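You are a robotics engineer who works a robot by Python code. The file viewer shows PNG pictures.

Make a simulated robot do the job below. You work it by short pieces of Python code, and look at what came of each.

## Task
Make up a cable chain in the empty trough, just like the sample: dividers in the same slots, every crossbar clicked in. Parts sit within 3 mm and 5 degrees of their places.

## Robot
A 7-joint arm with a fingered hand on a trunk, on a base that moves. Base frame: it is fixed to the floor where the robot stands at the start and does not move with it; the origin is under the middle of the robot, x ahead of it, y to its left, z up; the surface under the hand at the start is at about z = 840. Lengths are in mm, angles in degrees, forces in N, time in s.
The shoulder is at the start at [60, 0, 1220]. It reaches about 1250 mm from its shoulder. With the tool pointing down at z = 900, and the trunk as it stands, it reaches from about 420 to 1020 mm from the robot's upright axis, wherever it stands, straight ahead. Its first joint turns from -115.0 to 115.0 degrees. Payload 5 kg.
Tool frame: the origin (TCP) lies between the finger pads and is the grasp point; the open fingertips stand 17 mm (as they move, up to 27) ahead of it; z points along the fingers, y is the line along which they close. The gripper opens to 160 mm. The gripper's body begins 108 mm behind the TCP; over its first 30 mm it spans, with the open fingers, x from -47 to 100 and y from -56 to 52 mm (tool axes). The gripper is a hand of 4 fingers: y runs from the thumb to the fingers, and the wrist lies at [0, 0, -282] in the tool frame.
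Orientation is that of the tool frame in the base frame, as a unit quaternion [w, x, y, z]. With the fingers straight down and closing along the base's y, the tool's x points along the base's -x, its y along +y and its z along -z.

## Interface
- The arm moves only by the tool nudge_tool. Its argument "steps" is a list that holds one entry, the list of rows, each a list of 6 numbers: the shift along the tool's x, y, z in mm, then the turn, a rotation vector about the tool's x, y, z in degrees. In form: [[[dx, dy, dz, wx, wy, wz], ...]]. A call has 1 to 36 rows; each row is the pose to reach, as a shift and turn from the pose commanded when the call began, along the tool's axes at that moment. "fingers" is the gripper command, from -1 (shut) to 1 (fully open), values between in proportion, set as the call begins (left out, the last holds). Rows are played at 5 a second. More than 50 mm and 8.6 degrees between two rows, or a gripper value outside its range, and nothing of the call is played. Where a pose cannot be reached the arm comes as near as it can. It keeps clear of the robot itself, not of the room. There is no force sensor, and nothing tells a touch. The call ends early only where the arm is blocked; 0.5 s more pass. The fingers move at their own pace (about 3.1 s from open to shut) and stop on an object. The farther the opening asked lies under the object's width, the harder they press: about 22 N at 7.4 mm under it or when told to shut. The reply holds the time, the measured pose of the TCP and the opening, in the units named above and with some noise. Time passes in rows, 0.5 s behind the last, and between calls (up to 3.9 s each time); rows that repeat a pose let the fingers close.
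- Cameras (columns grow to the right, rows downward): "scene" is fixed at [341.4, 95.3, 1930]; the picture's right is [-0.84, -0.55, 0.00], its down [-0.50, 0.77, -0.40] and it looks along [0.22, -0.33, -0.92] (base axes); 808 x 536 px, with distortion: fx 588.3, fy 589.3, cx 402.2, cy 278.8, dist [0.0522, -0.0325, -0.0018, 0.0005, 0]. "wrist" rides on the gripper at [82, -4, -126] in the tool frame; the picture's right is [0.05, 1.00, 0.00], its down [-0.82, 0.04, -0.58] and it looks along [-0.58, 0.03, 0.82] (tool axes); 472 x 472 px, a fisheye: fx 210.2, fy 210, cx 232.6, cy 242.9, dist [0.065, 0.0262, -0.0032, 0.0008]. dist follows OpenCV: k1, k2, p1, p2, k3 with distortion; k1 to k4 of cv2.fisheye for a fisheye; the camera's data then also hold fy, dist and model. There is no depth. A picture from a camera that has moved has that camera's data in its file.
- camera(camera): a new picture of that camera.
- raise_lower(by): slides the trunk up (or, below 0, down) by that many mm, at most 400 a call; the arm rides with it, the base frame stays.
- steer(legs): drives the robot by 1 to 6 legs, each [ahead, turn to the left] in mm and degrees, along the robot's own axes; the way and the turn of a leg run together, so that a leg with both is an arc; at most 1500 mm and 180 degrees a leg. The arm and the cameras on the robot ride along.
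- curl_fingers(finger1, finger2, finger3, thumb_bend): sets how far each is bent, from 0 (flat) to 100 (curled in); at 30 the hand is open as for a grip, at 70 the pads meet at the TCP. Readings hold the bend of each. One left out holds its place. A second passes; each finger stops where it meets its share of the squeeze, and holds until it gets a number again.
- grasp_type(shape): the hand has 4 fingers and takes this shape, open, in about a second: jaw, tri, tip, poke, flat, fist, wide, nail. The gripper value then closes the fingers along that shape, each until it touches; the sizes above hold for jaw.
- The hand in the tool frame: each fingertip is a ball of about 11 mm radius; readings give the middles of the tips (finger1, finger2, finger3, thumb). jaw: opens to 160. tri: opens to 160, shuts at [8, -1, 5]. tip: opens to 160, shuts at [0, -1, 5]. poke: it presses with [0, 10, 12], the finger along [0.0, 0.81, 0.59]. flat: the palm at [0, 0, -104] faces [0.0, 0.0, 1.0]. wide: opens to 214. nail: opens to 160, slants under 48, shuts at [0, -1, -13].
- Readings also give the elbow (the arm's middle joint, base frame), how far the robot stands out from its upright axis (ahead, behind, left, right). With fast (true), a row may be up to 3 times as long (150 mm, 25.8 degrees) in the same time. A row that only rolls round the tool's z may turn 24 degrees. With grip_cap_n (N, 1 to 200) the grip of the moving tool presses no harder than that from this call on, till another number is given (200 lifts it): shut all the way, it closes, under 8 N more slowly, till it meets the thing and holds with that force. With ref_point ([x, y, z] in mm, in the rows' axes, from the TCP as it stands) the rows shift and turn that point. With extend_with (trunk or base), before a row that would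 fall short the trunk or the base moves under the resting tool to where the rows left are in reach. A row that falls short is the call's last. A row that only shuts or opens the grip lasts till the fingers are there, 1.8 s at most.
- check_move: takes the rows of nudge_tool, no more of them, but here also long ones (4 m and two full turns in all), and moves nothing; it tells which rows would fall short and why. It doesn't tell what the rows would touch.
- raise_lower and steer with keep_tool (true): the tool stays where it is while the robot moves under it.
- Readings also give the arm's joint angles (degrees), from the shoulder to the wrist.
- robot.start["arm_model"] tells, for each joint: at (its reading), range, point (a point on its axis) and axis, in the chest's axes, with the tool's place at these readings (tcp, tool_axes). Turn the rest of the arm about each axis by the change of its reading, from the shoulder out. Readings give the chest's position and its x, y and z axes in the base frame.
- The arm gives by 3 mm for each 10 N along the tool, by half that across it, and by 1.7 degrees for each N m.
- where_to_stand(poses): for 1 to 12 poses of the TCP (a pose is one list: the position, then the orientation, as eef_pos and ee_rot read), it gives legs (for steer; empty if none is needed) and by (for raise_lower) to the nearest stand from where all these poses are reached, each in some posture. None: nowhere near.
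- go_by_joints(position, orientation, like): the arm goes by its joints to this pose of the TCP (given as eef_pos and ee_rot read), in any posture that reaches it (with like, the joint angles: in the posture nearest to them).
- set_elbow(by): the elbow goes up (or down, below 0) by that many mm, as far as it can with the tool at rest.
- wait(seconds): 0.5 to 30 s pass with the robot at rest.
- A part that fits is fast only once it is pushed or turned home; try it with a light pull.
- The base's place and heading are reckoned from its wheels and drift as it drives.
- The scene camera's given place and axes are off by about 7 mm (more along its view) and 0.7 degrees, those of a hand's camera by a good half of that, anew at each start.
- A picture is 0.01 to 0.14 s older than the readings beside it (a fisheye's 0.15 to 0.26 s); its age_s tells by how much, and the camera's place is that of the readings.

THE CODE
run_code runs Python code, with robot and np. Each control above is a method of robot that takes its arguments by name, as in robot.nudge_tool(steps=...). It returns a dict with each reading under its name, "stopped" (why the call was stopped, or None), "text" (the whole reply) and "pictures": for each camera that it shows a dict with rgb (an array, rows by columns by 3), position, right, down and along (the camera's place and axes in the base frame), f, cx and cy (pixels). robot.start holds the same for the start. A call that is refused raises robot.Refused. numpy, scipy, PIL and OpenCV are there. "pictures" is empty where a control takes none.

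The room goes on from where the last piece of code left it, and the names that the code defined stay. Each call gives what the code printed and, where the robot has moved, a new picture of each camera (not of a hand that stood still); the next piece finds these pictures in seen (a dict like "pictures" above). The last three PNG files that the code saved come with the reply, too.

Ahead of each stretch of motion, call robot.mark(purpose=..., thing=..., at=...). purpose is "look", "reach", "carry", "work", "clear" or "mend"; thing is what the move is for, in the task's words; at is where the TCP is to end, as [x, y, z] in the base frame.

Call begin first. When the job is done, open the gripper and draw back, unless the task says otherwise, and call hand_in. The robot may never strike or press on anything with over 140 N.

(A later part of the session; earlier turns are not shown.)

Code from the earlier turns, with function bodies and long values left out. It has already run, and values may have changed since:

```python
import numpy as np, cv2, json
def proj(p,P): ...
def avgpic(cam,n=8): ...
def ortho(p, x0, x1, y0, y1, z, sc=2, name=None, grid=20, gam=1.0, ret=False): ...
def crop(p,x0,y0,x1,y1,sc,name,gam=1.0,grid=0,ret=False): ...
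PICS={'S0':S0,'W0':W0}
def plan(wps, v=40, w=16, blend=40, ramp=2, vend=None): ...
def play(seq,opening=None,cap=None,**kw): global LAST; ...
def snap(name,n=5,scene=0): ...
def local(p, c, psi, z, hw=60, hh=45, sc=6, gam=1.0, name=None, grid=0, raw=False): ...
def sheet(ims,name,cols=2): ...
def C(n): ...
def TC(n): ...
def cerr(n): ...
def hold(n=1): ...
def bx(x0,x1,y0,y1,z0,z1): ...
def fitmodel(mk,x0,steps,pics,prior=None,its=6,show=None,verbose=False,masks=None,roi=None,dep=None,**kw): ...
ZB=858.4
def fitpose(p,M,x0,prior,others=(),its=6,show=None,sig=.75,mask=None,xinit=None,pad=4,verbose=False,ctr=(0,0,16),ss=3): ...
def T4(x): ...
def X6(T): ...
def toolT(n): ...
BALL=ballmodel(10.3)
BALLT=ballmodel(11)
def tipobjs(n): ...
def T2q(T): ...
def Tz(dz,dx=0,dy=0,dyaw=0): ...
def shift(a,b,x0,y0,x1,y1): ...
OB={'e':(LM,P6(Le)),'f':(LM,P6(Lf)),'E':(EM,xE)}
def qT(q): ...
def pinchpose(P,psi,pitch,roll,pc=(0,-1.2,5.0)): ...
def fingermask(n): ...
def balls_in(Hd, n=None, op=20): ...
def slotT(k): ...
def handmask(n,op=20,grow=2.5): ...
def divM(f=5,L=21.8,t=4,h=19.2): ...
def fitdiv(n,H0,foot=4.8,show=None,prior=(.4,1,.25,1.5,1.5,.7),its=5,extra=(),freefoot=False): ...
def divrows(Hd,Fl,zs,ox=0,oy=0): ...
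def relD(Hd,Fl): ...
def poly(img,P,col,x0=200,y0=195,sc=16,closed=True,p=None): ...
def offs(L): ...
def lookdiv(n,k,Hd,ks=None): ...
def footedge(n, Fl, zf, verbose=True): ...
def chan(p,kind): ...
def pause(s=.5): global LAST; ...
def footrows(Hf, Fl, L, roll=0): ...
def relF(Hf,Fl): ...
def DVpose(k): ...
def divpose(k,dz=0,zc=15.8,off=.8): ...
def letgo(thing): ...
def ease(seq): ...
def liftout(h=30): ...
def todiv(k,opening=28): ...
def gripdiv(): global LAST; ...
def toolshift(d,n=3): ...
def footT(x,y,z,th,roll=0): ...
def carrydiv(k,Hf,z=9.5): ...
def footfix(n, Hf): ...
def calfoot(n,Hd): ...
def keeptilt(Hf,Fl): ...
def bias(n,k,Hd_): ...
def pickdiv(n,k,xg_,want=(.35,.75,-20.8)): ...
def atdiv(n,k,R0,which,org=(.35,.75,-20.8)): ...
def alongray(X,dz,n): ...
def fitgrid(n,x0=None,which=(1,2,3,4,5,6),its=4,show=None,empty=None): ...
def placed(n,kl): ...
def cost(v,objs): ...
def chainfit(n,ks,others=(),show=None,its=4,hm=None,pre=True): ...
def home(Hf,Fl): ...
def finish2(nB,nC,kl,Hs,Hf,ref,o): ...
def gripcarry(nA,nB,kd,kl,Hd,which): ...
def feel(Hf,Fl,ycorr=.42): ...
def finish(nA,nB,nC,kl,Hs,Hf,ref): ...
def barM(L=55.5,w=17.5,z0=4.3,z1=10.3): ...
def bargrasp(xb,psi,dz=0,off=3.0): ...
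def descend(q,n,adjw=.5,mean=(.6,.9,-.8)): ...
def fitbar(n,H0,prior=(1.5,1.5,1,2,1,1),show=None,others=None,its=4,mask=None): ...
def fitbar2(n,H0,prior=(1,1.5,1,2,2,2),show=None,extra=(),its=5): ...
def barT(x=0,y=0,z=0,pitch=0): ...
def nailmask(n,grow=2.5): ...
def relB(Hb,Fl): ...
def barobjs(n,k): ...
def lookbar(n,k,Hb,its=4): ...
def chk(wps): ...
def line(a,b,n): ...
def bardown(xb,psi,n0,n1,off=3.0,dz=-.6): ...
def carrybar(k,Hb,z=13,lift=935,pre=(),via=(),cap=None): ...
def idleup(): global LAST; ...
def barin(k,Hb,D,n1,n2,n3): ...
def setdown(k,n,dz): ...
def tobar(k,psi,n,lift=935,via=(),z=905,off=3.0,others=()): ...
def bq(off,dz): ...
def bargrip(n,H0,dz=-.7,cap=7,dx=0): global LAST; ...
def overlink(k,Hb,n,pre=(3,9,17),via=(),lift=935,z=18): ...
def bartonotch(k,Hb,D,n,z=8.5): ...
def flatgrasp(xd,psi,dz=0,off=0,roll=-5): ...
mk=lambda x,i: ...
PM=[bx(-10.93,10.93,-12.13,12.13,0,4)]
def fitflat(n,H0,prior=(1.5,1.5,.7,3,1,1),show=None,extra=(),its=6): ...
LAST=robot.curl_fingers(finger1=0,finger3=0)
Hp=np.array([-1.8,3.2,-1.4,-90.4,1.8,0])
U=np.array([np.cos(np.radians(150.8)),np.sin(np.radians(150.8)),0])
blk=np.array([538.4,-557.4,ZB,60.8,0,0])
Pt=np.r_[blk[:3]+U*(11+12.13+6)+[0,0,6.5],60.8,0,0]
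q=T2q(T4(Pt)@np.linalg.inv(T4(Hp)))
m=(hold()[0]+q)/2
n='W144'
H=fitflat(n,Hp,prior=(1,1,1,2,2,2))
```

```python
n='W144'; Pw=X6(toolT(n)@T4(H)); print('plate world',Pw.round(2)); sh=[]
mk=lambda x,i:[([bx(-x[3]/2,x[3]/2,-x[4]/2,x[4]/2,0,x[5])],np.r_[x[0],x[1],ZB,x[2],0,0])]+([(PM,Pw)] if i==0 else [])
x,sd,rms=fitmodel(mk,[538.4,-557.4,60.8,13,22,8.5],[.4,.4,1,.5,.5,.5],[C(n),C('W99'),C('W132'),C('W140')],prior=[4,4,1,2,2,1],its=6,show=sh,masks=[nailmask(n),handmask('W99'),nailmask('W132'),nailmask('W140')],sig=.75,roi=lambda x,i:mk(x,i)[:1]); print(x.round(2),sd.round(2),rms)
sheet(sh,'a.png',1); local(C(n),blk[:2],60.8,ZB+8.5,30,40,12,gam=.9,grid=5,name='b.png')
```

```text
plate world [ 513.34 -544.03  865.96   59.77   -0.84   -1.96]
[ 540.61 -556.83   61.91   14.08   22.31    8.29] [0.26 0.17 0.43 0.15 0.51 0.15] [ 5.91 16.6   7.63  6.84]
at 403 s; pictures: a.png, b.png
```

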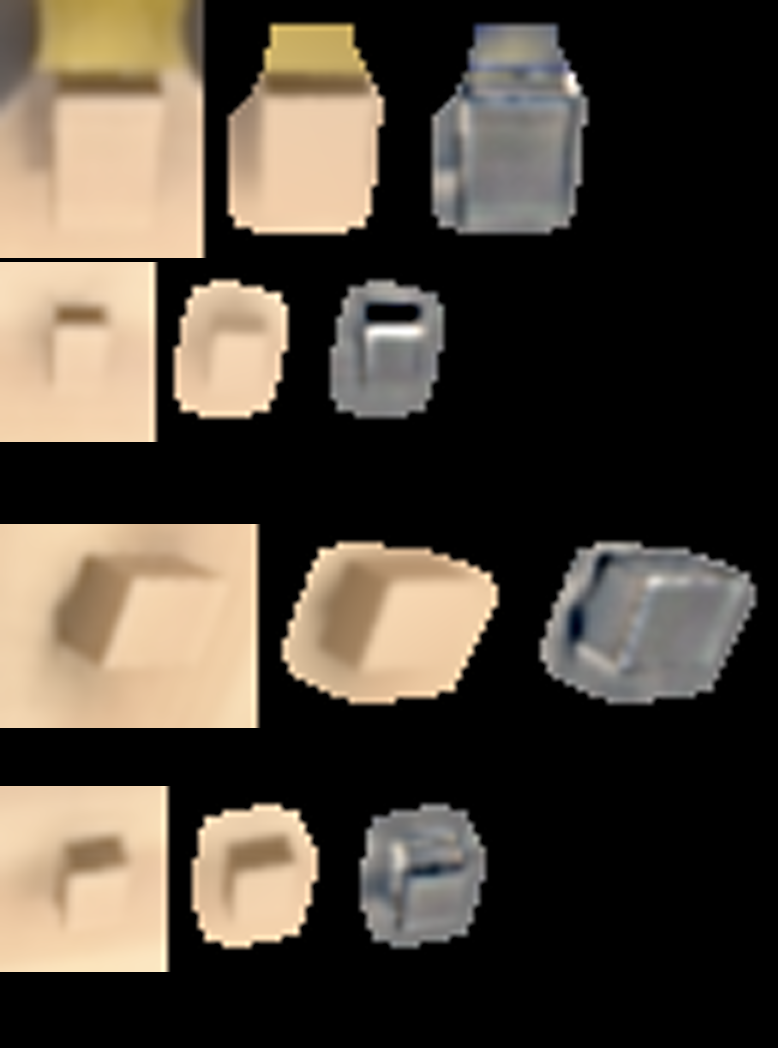

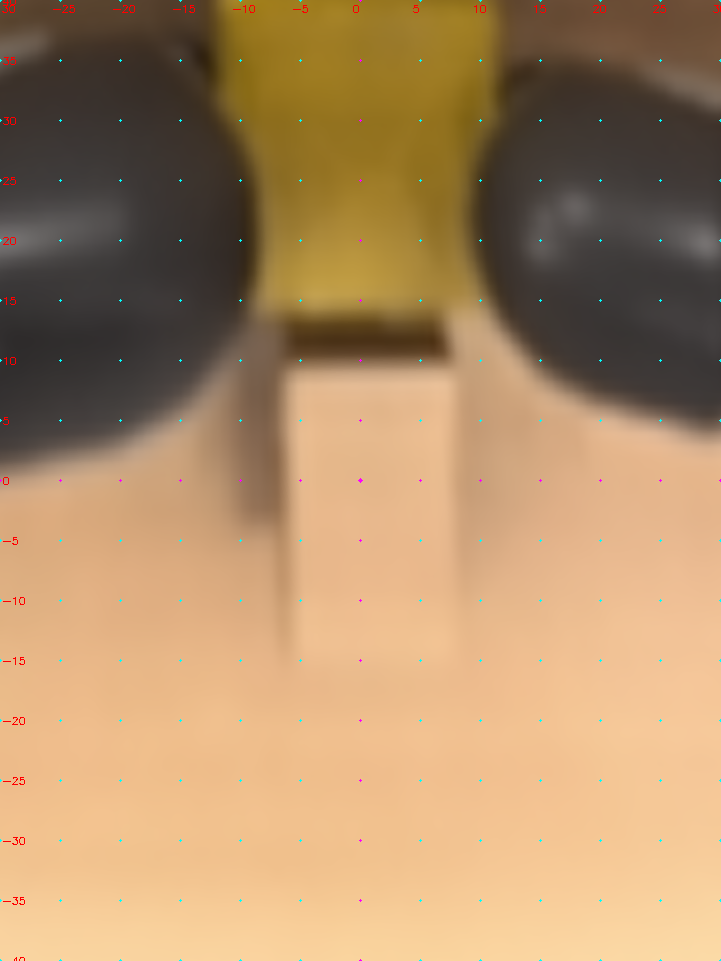

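```python
V=np.array([np.cos(np.radians(60.8)),np.sin(np.radians(60.8)),0]); blk=np.r_[blk[:3]+V*.7-U*2.4,60.8,0,0]; BLK=[bx(-7,7,-12,12,0,8.2)]
q0=hold()[0]; mv=lambda u,v,z,y:q0+np.r_[U*u+V*v+[0,0,z],y,0,0]
play([mv(-1.5,.4,-1.8,.3),mv(-4,1,-4.5,.8),mv(-5.3,1.2,-6.7,1),mv(-5.5,1.2,-7.9,1),mv(-5.5,1.2,-8.3,1)])
play(hold(1),opening=28,cap=200)
n='W145'; snap(n,10); cerr(n); sh=[]
Pw=fitpose(C(n),PM,np.r_[blk[:3]+U*25.3,60.8,0,0],[2,2,.01,3,.01,.01],others=[(BLK,blk)],its=6,show=sh,mask=nailmask(n,1),ctr=(0,0,2))
print('plate rel. block (across, along U)',((Pw-blk)[:3]@V).round(2),((Pw-blk)[:3]@U).round(2),Pw[3].round(1))
local(C(n),blk[:2]+U[:2]*15,60.8,ZB+4,30,35,12,gam=.9,grid=5,name='b.png')
```

```text
t 403.7 pos [518.8, -541.8, 858.4] cmd [ 517.8 -542.5  858.9] psi 152.2 err [ 1.   0.7 -0.5] roterr [0.03 0.07 0.11] open 136.7 stopped None
   tips [[29.6, 126.0, -15.9], [0.3, 14.9, -11.5], [-30.9, 125.2, -16.7], [-0.1, -21.7, -14.1]] J [59.4, 52.4, 12.0, 93.7, -11.2, 36.4, -104.9] chestz 1220.3
t 404.5 pos [518.9, -542.1, 858.1] cmd [ 517.8 -542.5  858.9] psi 152.2 err [ 1.1  0.4 -0.8] roterr [0.03 0.07 0.11] open 26.1 stopped None
   tips [[30.2, 124.0, -14.9], [-0.4, 25.4, -12.7], [-29.4, 124.0, -14.7], [-0.1, -25.5, -14.6]] J [59.4, 52.5, 12.0, 93.7, -11.2, 36.4, -104.9] chestz 1220.3
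W145 est-cmd [ 0.87  1.72 -0.59] cam [ 0.6  3.  -0.4] read [ 1.1  0.4 -0.8] rot(world) [ 0.05  0.05 -0.13]
fit [ 517.1  -543.45  858.4    62.28   -0.     -0.  ] sd [0.22 0.15 0.01 0.78 0.01 0.01] rms 5.51 0.159
plate rel. block (across, along U) 1.09 27.8 62.3
at 405 s; pictures: scene, wrist, b.png
```

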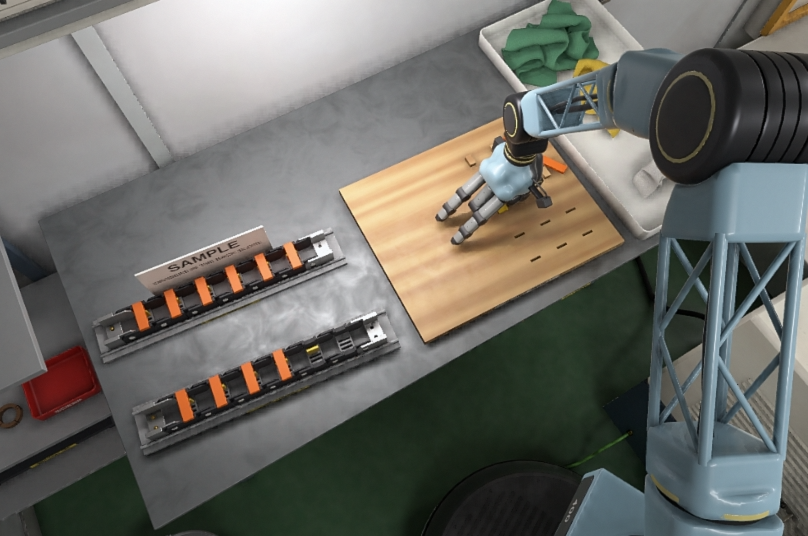

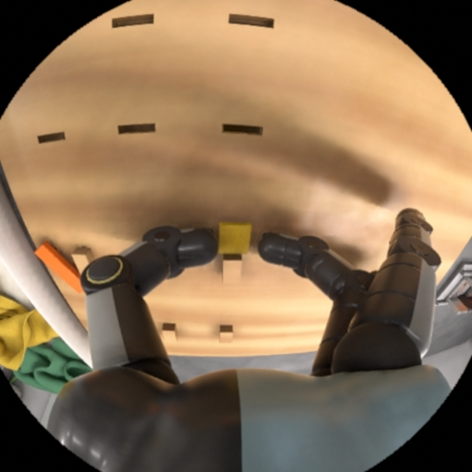

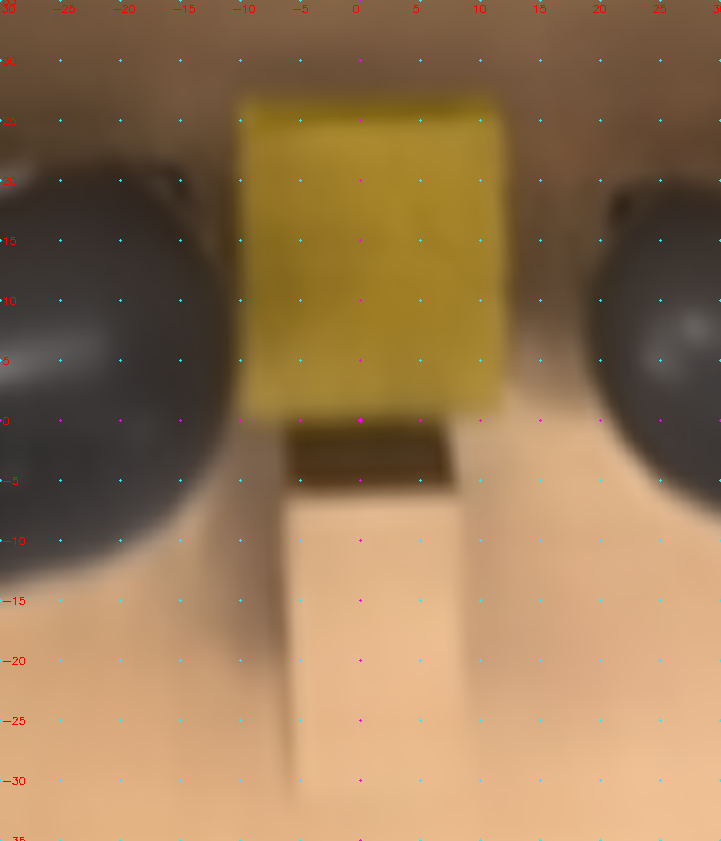

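```python
ADJ=np.array([.7,1.2,-.7])
def nailpose(u,v,z,psi=90.8,roll=-5):
    q=pinchpose(blk[:3]+U*u+V*v+[0,0,z],psi,0,roll,pc=(0,-17.8,-.4)); q[:3]-=ADJ; return q
q=nailpose(44.5,3,0.2); robot.mark(purpose='mend',thing='divider',at=[round(float(v),1) for v in q[:3]])
p=hold()[0]; a=p.copy(); a[2]+=10; b=q.copy(); b[2]+=10
seq=[p+[0,0,3,0,0,0],p+[0,0,8,0,0,0]]+[a+(b-a)*t for t in (.05,.16,.28,.4,.52,.64,.76,.88,.97)]+[q+[0,0,z,0,0,0] for z in (6.5,3,.8,0,0,0)]
# where the two nails pass, in the block's frame
for s in seq[1:-3:2]:
    T=qT(s); print([np.round([(w-blk[:3])@U,(w-blk[:3])@V,w[2]-ZB],1) for w in ((T@[0,17.8,.4,1])[:3],(T@[0,-18.5,-.9,1])[:3])])
play(seq); n='W146'; snap(n,10); cerr(n)
crop(C(n),170,180,310,300,9,'a.png',gam=.7); local(C(n),blk[:2]+U[:2]*25,60.8,ZB+2,35,35,12,gam=.8,grid=5,name='b.png')
```

```text
[array([ 27.2, -15.5,   7.9]), array([28.1, 20.8,  8.6])]
[array([ 30.5, -14. ,  10.1]), array([25.2, 21.9, 11. ])]
[array([ 35.2, -10.8,  10.3]), array([21. , 22.6, 11.5])]
[array([39.5, -6.5, 10.5]), array([17.2, 22.1, 12. ])]
[array([43.1, -1.3, 10.8]), array([14.2, 20.7, 12.5])]
[array([44.5,  1.6,  7.4]), array([13.1, 19.7,  9.3])]
[array([44.5,  1.6,  1.7]), array([13.1, 19.7,  3.6])]
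t 408.5 pos [520.7, -532.5, 858.7] cmd [ 520.5 -534.6  860.5] psi 90.8 err [ 0.2  2.1 -1.8] roterr [ 0.05  0.22 -0.24] open 26.4 stopped None
   tips [[30.2, 124.0, -14.9], [-0.4, 25.4, -12.7], [-29.4, 124.0, -14.7], [-0.1, -25.5, -14.6]] J [49.9, 49.9, -1.3, 98.2, 10.4, 29.4, -60.7] chestz 1220.3
W146 est-cmd [ 0.48  1.95 -1.09] cam [ 0.8  1.8 -0.4] read [ 0.2  2.1 -1.8] rot(world) [0.17 0.02 0.2 ]
at 409 s; pictures: scene, wrist, a.png, b.png
```

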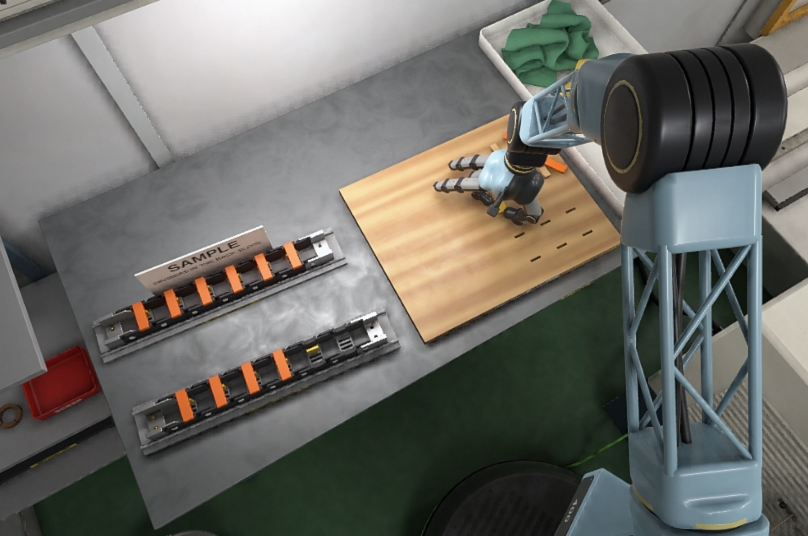

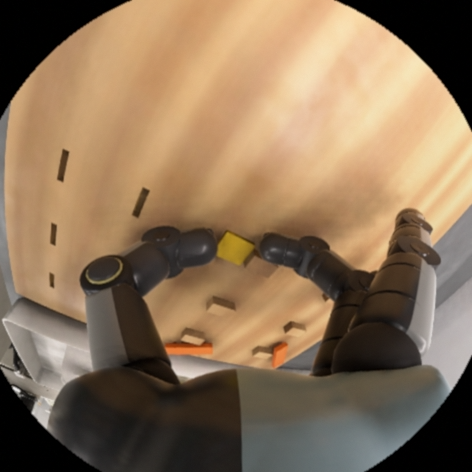

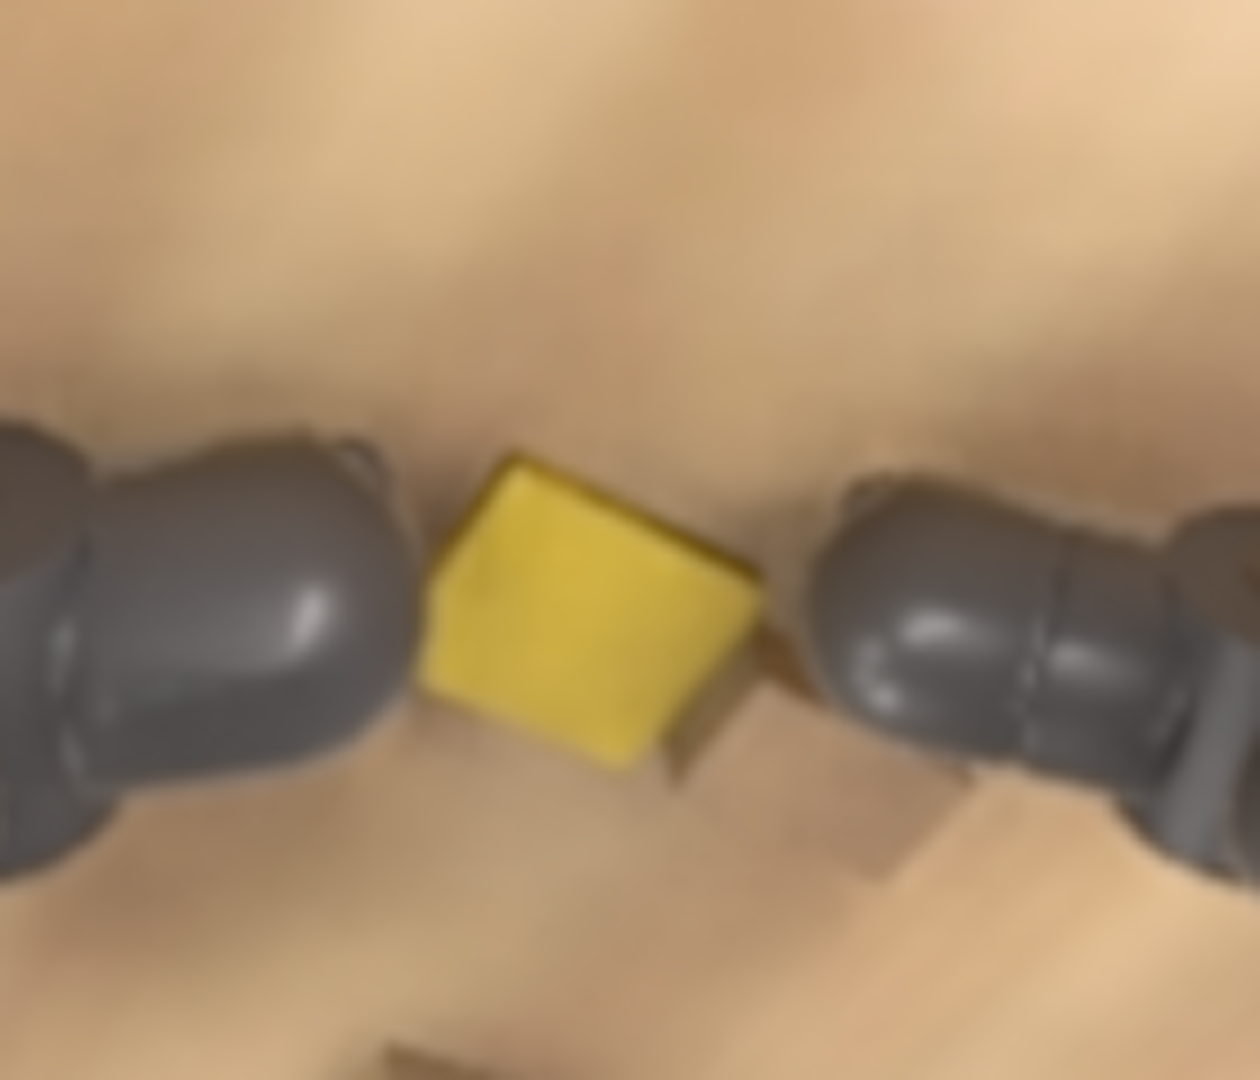

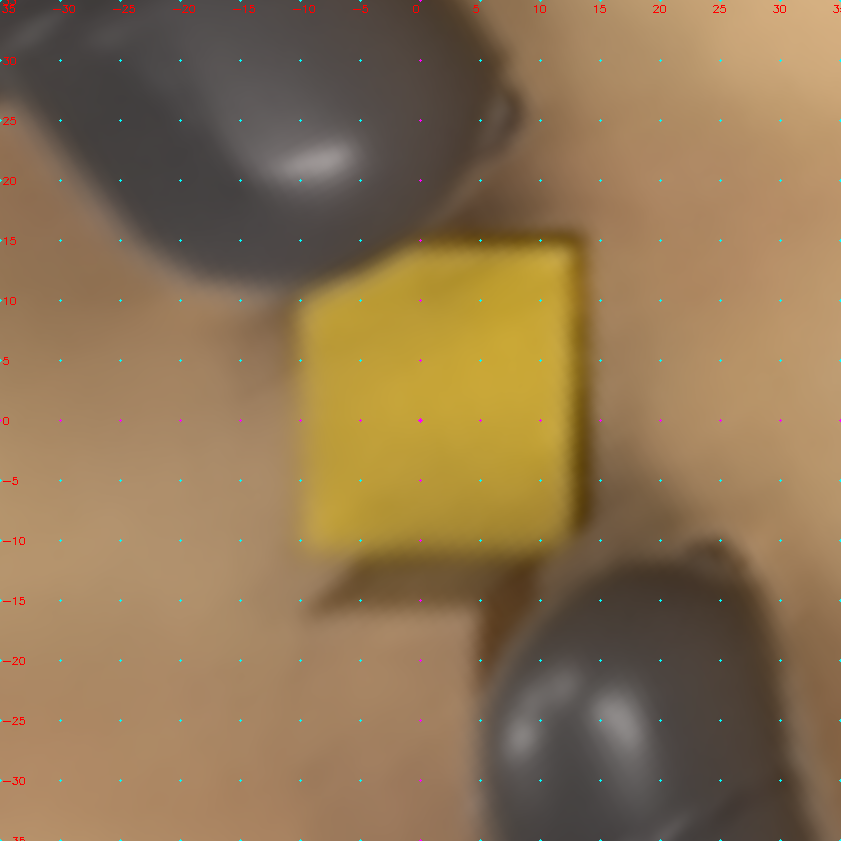

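```python
def plateT(th,gap=0,v=0,yaw=0):
    # plate in the block's frame (x across, y toward the robot), levered up by th about its foot at the block's face
    s,c=np.sin(np.radians(th)),np.cos(np.radians(th))
    return Tz(0,v,12+gap,yaw)@Tz(0,0,4*s)@T4(np.array([0,0,0,0,0,th]))@Tz(0,0,12.13)
def fitlever(n,x0,prior=(2,2,1,.5,2,1.5,2,.01),its=7):
    Ti=np.linalg.inv(toolT(n)); tb=tipobjs(n); b0=np.r_[tb[0][1][1:3],tb[1][1][1:3]]
    def mk(x,i):
        Bk=Ti@T4(blk)@Tz(x[2],x[0],x[1],x[3])
        return [(BLK,X6(Bk)),(PM,X6(Bk@plateT(x[7],x[4],x[5],x[6]))),(BALL,np.r_[0,x[8:10],0,0,0]),(BALLT,np.r_[0,x[10:12],0,0,0])]
    sh=[]; m=nailmask(n,1.5); p=TC(n); mb=np.zeros((472,472),np.uint8); cv2.fillConvexPoly(mb,np.round(proj(p,np.array([[30,-24,12],[30,24,12],[-30,24,12],[-30,-24,12.]]))).astype(np.int32),1); m=m&(mb==0)
    x,sd,rms=fitmodel(mk,np.r_[x0,b0],[.4,.4,.5,1,.4,.4,1,2,.3,.5,.3,.5],[p],prior=list(prior)+[1,1.5,1,1.5],its=its,show=sh,sig=.75,masks=[m],roi=lambda x,i:mk(x,i)[:2])
    Bk=T4(mk(x,0)[0][1]); tip=np.linalg.inv(Bk)@np.r_[0,x[10]-8.3,x[11]-13.7,1]
    print(n,'block shift',x[:4].round(2),'gap, v, yaw, theta',x[4:8].round(2),sd[4:8].round(2),'balls',x[8:12].round(1),rms); print('   thumb nail (across, from face, up)',(tip[:3]-[0,12,0]).round(2))
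    sheet(sh+[crop(C(n),190,195,300,290,8,None,gam=.7,ret=True)],'a.png',1); return x[:8],tip[:3]-[0,12,0]
xl,tip=fitlever('W146',[.8,.3,0,0,3,.5,1,0])
```

```text
W146 block shift [-0.25 -0.48 -2.4   0.13] gap, v, yaw, theta [ 3.2  -0.01 -0.27 -0.  ] [0.22 0.26 0.76 0.01] balls [-24.3  12.3  25.2  15.4] [6.35]
   thumb nail (across, from face, up) [ 4.23 32.82  3.62]
at 409 s; pictures: a.png
```

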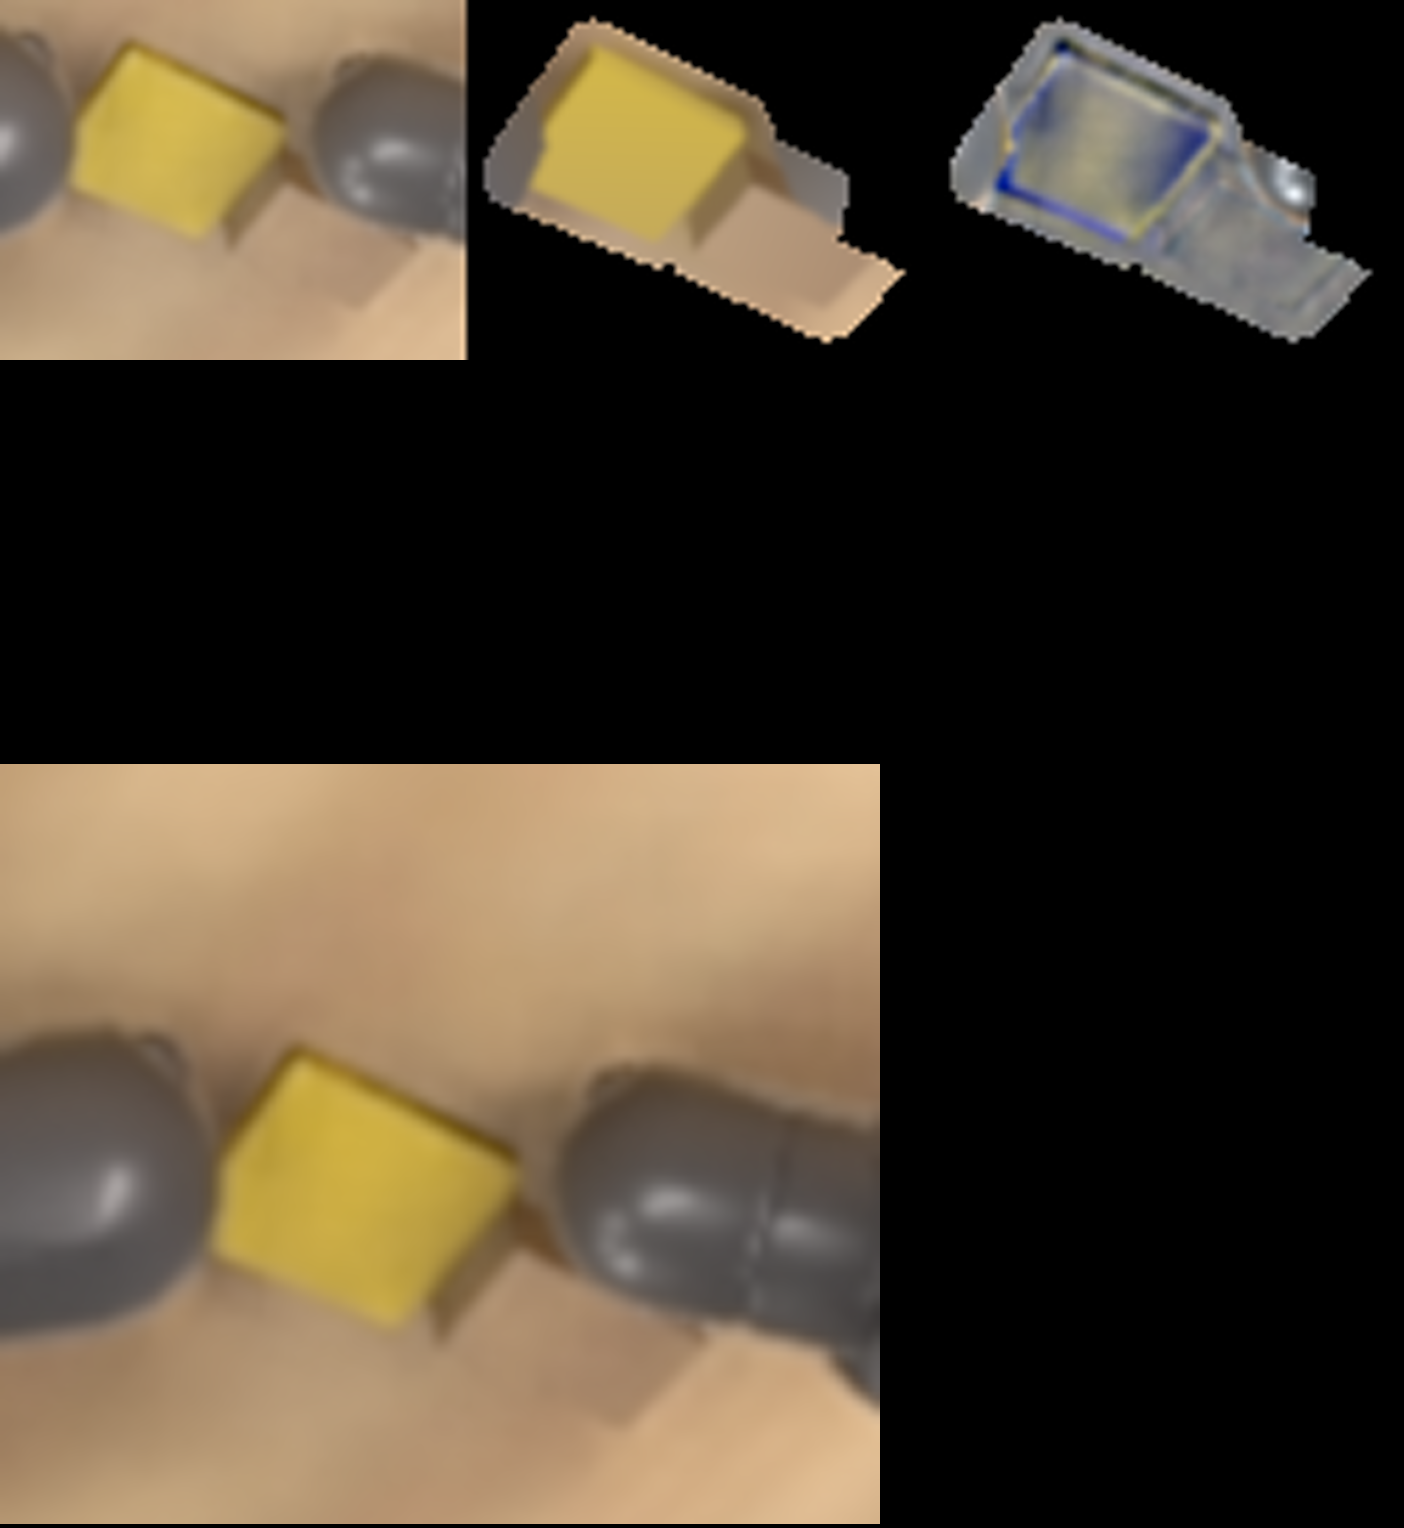

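```python
Q0=hold()[0].copy()
def lv(L): return [Q0+np.r_[U*u+V*v+[0,0,z],0,0,0] for u,v,z in L]
robot.mark(purpose='mend',thing='divider',at=[round(float(v),1) for v in lv([(-29.5,0,23.5)])[0][:3]])
play(lv([(-1.5,-.2,-.5),(-3.5,-.4,-.8),(-5.3,-.5,-.8),(-6.5,-.5,-.8),(-6.5,-.5,-.8),(-6.5,-.5,-.8)])); n='W147'; snap(n,10); cerr(n)
xl,tip=fitlever(n,[.5,0,0,0,1,0,0,0],prior=(2,2,.3,.5,2,1.5,2,3))
```

```text
t 410.2 pos [524.2, -535.7, 860.9] cmd [ 526.  -538.2  859.7] psi 90.8 err [-1.8  2.5  1.2] roterr [ 0.14  0.13 -0.09] open 29.7 stopped None
   tips [[30.2, 124.0, -14.9], [-0.4, 25.4, -12.7], [-29.4, 124.0, -14.7], [-0.3, -28.8, -12.5]] J [49.4, 50.3, -1.7, 97.2, 10.3, 30.1, -60.1] chestz 1220.2
W147 est-cmd [-1.25  3.03  1.07] cam [-0.7  3.6  0.9] read [-1.8  2.5  1.2] rot(world) [0.13 0.22 0.05]
W147 block shift [-0.54  0.68  0.09  0.16] gap, v, yaw, theta [2.7  1.41 0.2  1.07] [0.24 0.22 0.83 1.18] balls [-24.5  12.7  27.8  13.3] [6.16]
   thumb nail (across, from face, up) [ 2.97 29.34  0.18]
at 410 s; pictures: scene, wrist, a.png
```

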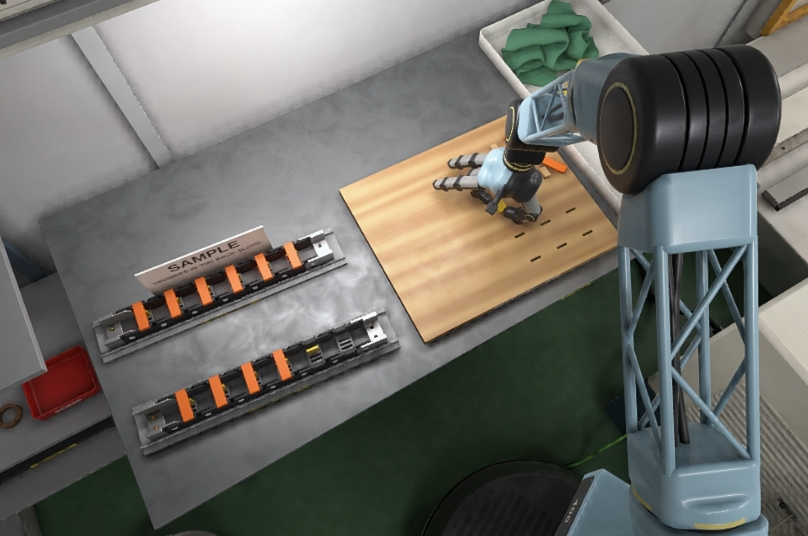

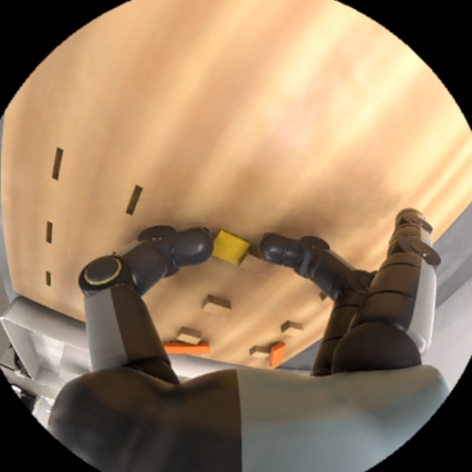

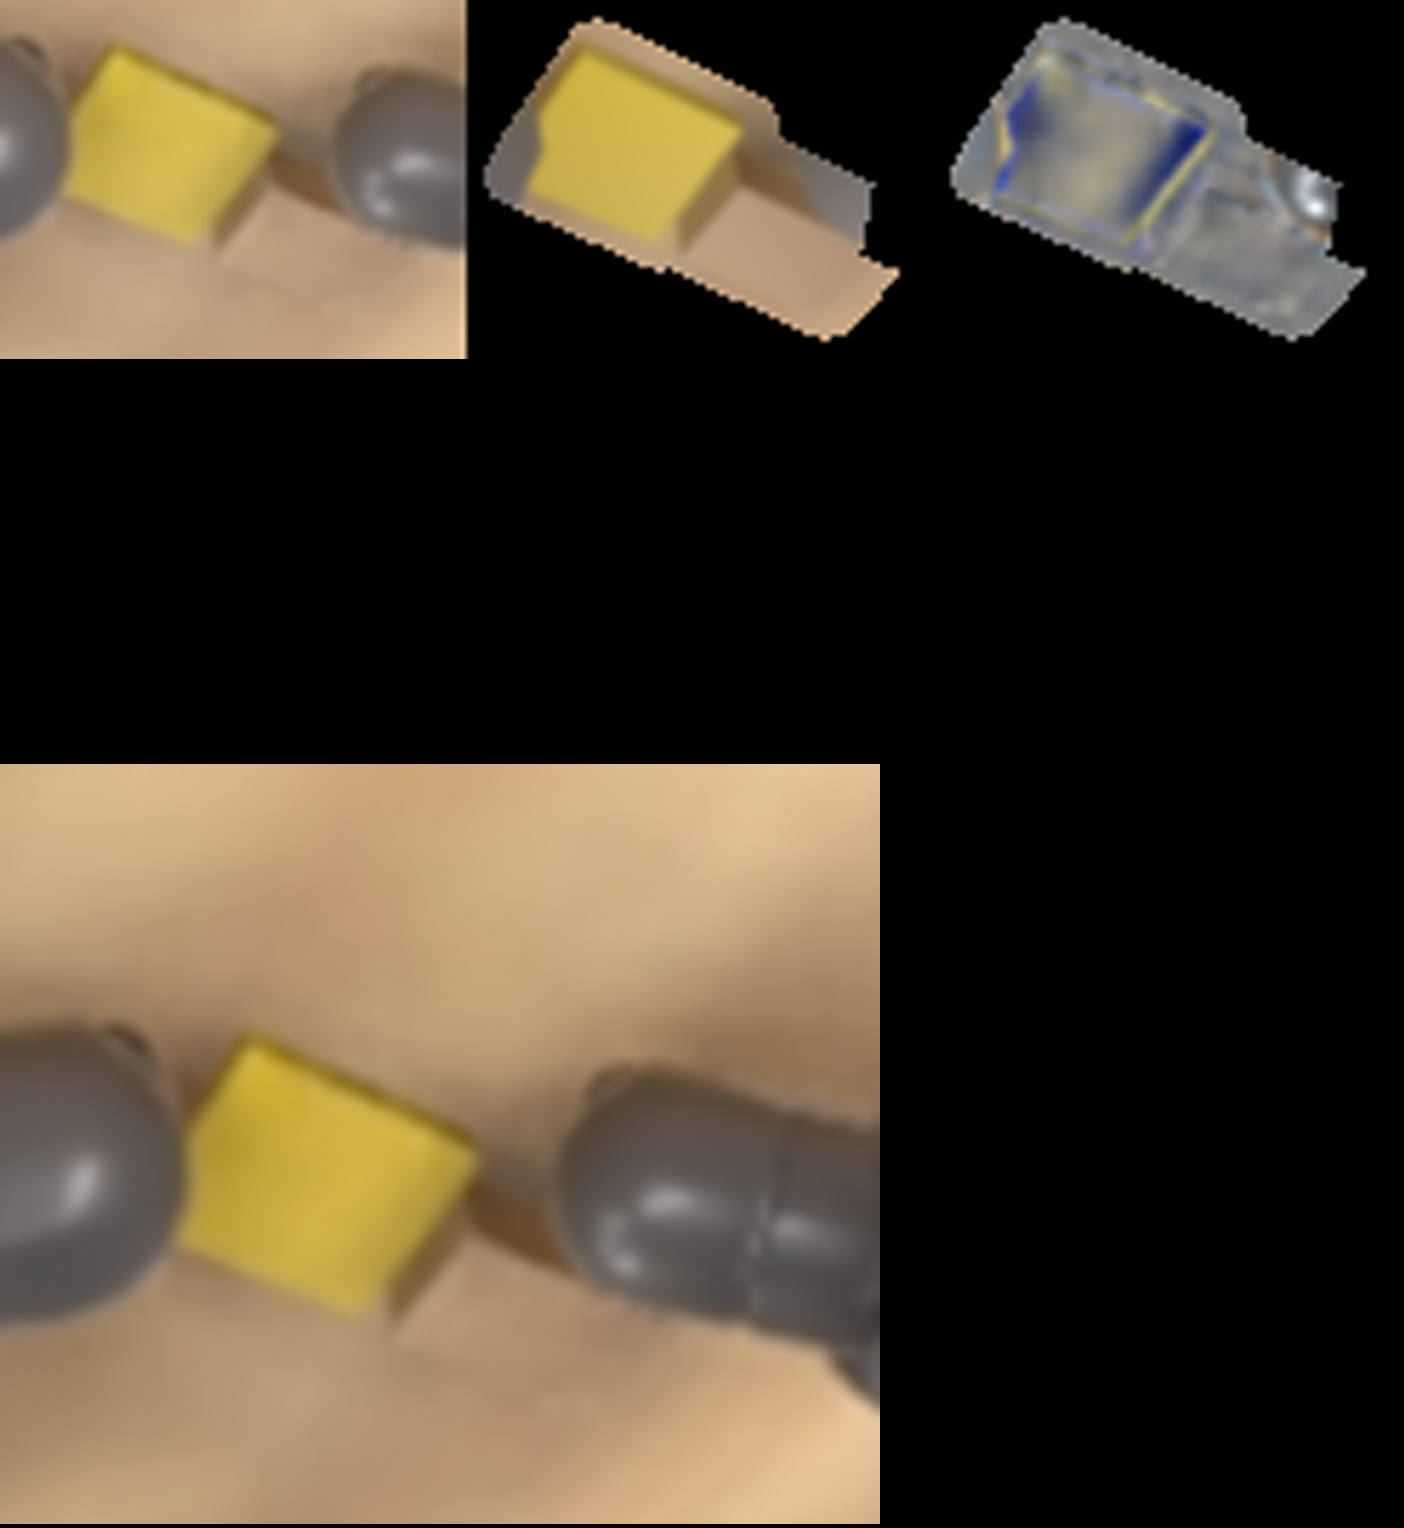

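```python
play(lv([(-5,-.5,-.2),(-3.5,-.5,1.0),(-3.8,-.5,1.7),(-5.3,-.5,1.7),(-6.8,-.5,1.7),(-8,-.5,2.0),(-9,-.5,2.5),(-9,-.5,2.5),(-9,-.5,2.5)])); n='W148'; snap(n,10); cerr(n)
xl,tip=fitlever(n,[0,0,0,0,.3,1,0,1],prior=(2,2,.3,.5,2,1.5,2,3))
```

```text
t 412.1 pos [526.1, -536.8, 862.7] cmd [ 528.1 -539.4  863. ] psi 90.8 err [-2.   2.6 -0.3] roterr [-0.02 -0.2   0.06] open 28.6 stopped None
   tips [[30.2, 124.0, -14.9], [-0.4, 25.4, -12.7], [-29.4, 124.0, -14.7], [-0.4, -26.0, -14.2]] J [49.3, 50.1, -1.7, 97.2, 10.3, 29.9, -59.8] chestz 1220.2
W148 est-cmd [-0.89  2.44 -0.59] cam [ 0.2  2.3 -0.9] read [-2.   2.6 -0.3] rot(world) [-0.22 -0.04 -0.13]
W148 block shift [ 0.1  -0.47 -0.2  -0.24] gap, v, yaw, theta [ 0.78  1.81 -4.13 14.03] [0.32 0.25 0.71 0.79] balls [-24.8  12.5  25.1  14.7] [9.2]
   thumb nail (across, from face, up) [ 3.04 25.2   3.63]
at 412 s; pictures: scene, wrist, a.png
```

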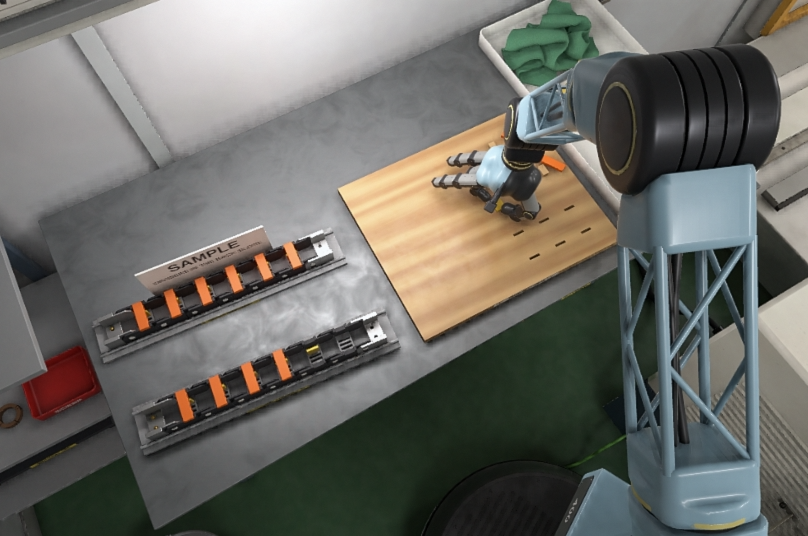

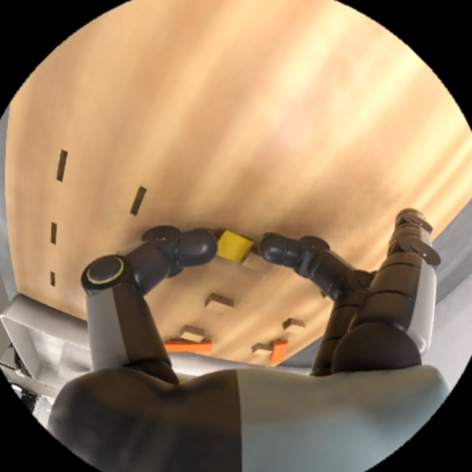

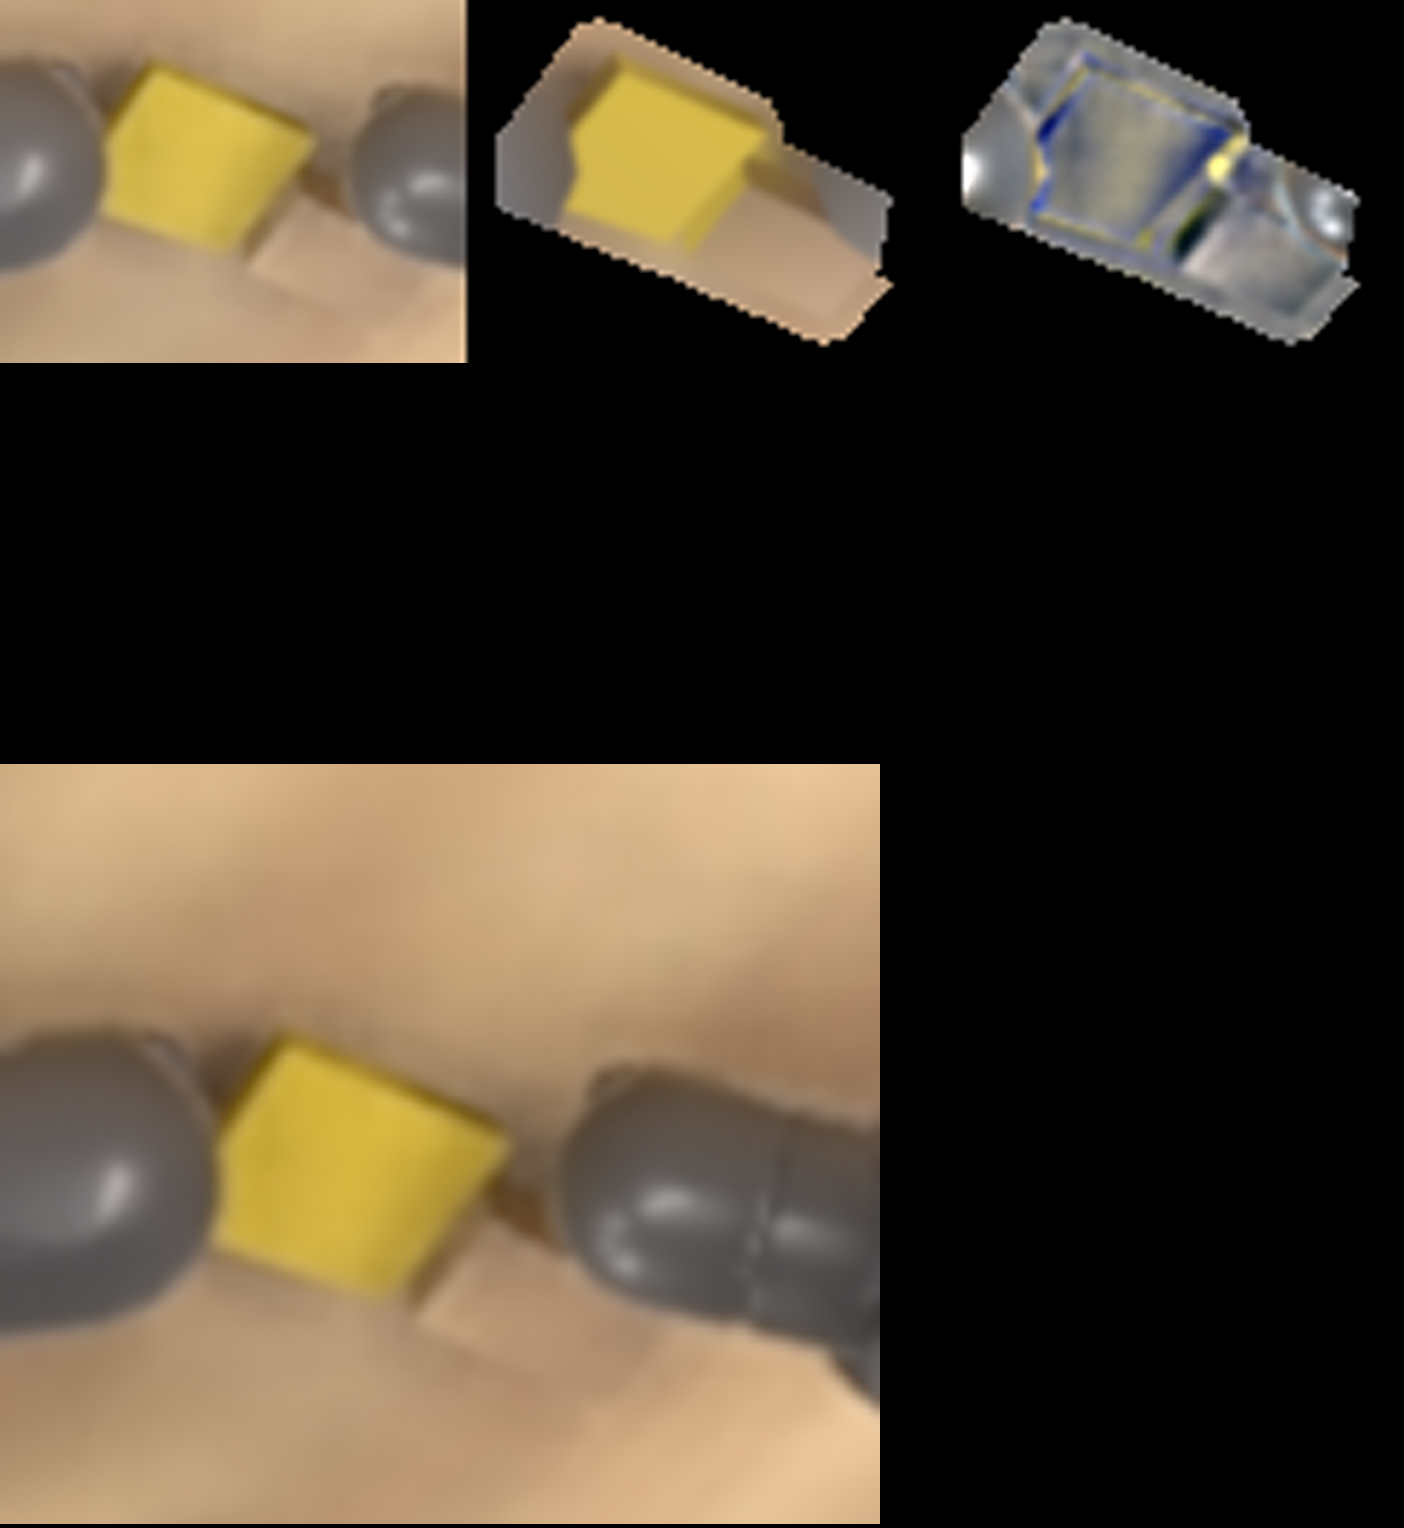

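```python
PICS['S148']=avgpic('scene',12)
def boardshift(a,b,pts=((700,-375),(597,-790),(492,-207),(591,-723),(339,-586),(399,-478),(473,-691))):
    for c in pts:
        A=local(C(a),c,0,ZB,28,28,2,raw=True)[0].mean(2).astype(np.float32); Bm=local(C(b),c,0,ZB,28,28,2,raw=True)[0].mean(2).astype(np.float32)
        M=np.eye(2,3,dtype=np.float32)
        try: cc,M=cv2.findTransformECC(A,Bm,M,cv2.MOTION_TRANSLATION,(3,200,1e-6),None,3); print(c,'moved',(M[:,2]*[.5,-.5]).round(1),round(cc,2))
        except Exception as e: print(c,'fail')
boardshift('S130','S148',((795,-372),(597,-790),(492,-207),(591,-723),(339,-586),(399,-478),(452,-508)))
sheet([ortho(C(n),280,830,-830,-180,ZB,sc=1.2,grid=50,ret=True) for n in ('S110','S148')],'b.png',2)
xl,tip=fitlever('W148',[0,-4,0,0,.3,1,0,3],prior=(4,4,.3,2,1,1.5,3,6),its=10)
```

```text
(795, -372) moved [2.5 0.1] 0.99
(597, -790) fail
(492, -207) moved [  8.7 -30.9] 0.8
(591, -723) moved [  7.7 -11.2] 0.49
(339, -586) fail
(399, -478) moved [ 4.1 -3. ] 0.86
(452, -508) fail
W148 block shift [-0.17 -4.24 -0.04 -0.86] gap, v, yaw, theta [1.78 2.16 0.9  5.52] [0.22 0.23 0.95 0.78] balls [-25.   12.4  25.1  14.9] [6.63]
   thumb nail (across, from face, up) [ 2.85 28.99  3.77]
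at 412 s; pictures: b.png, a.png
```

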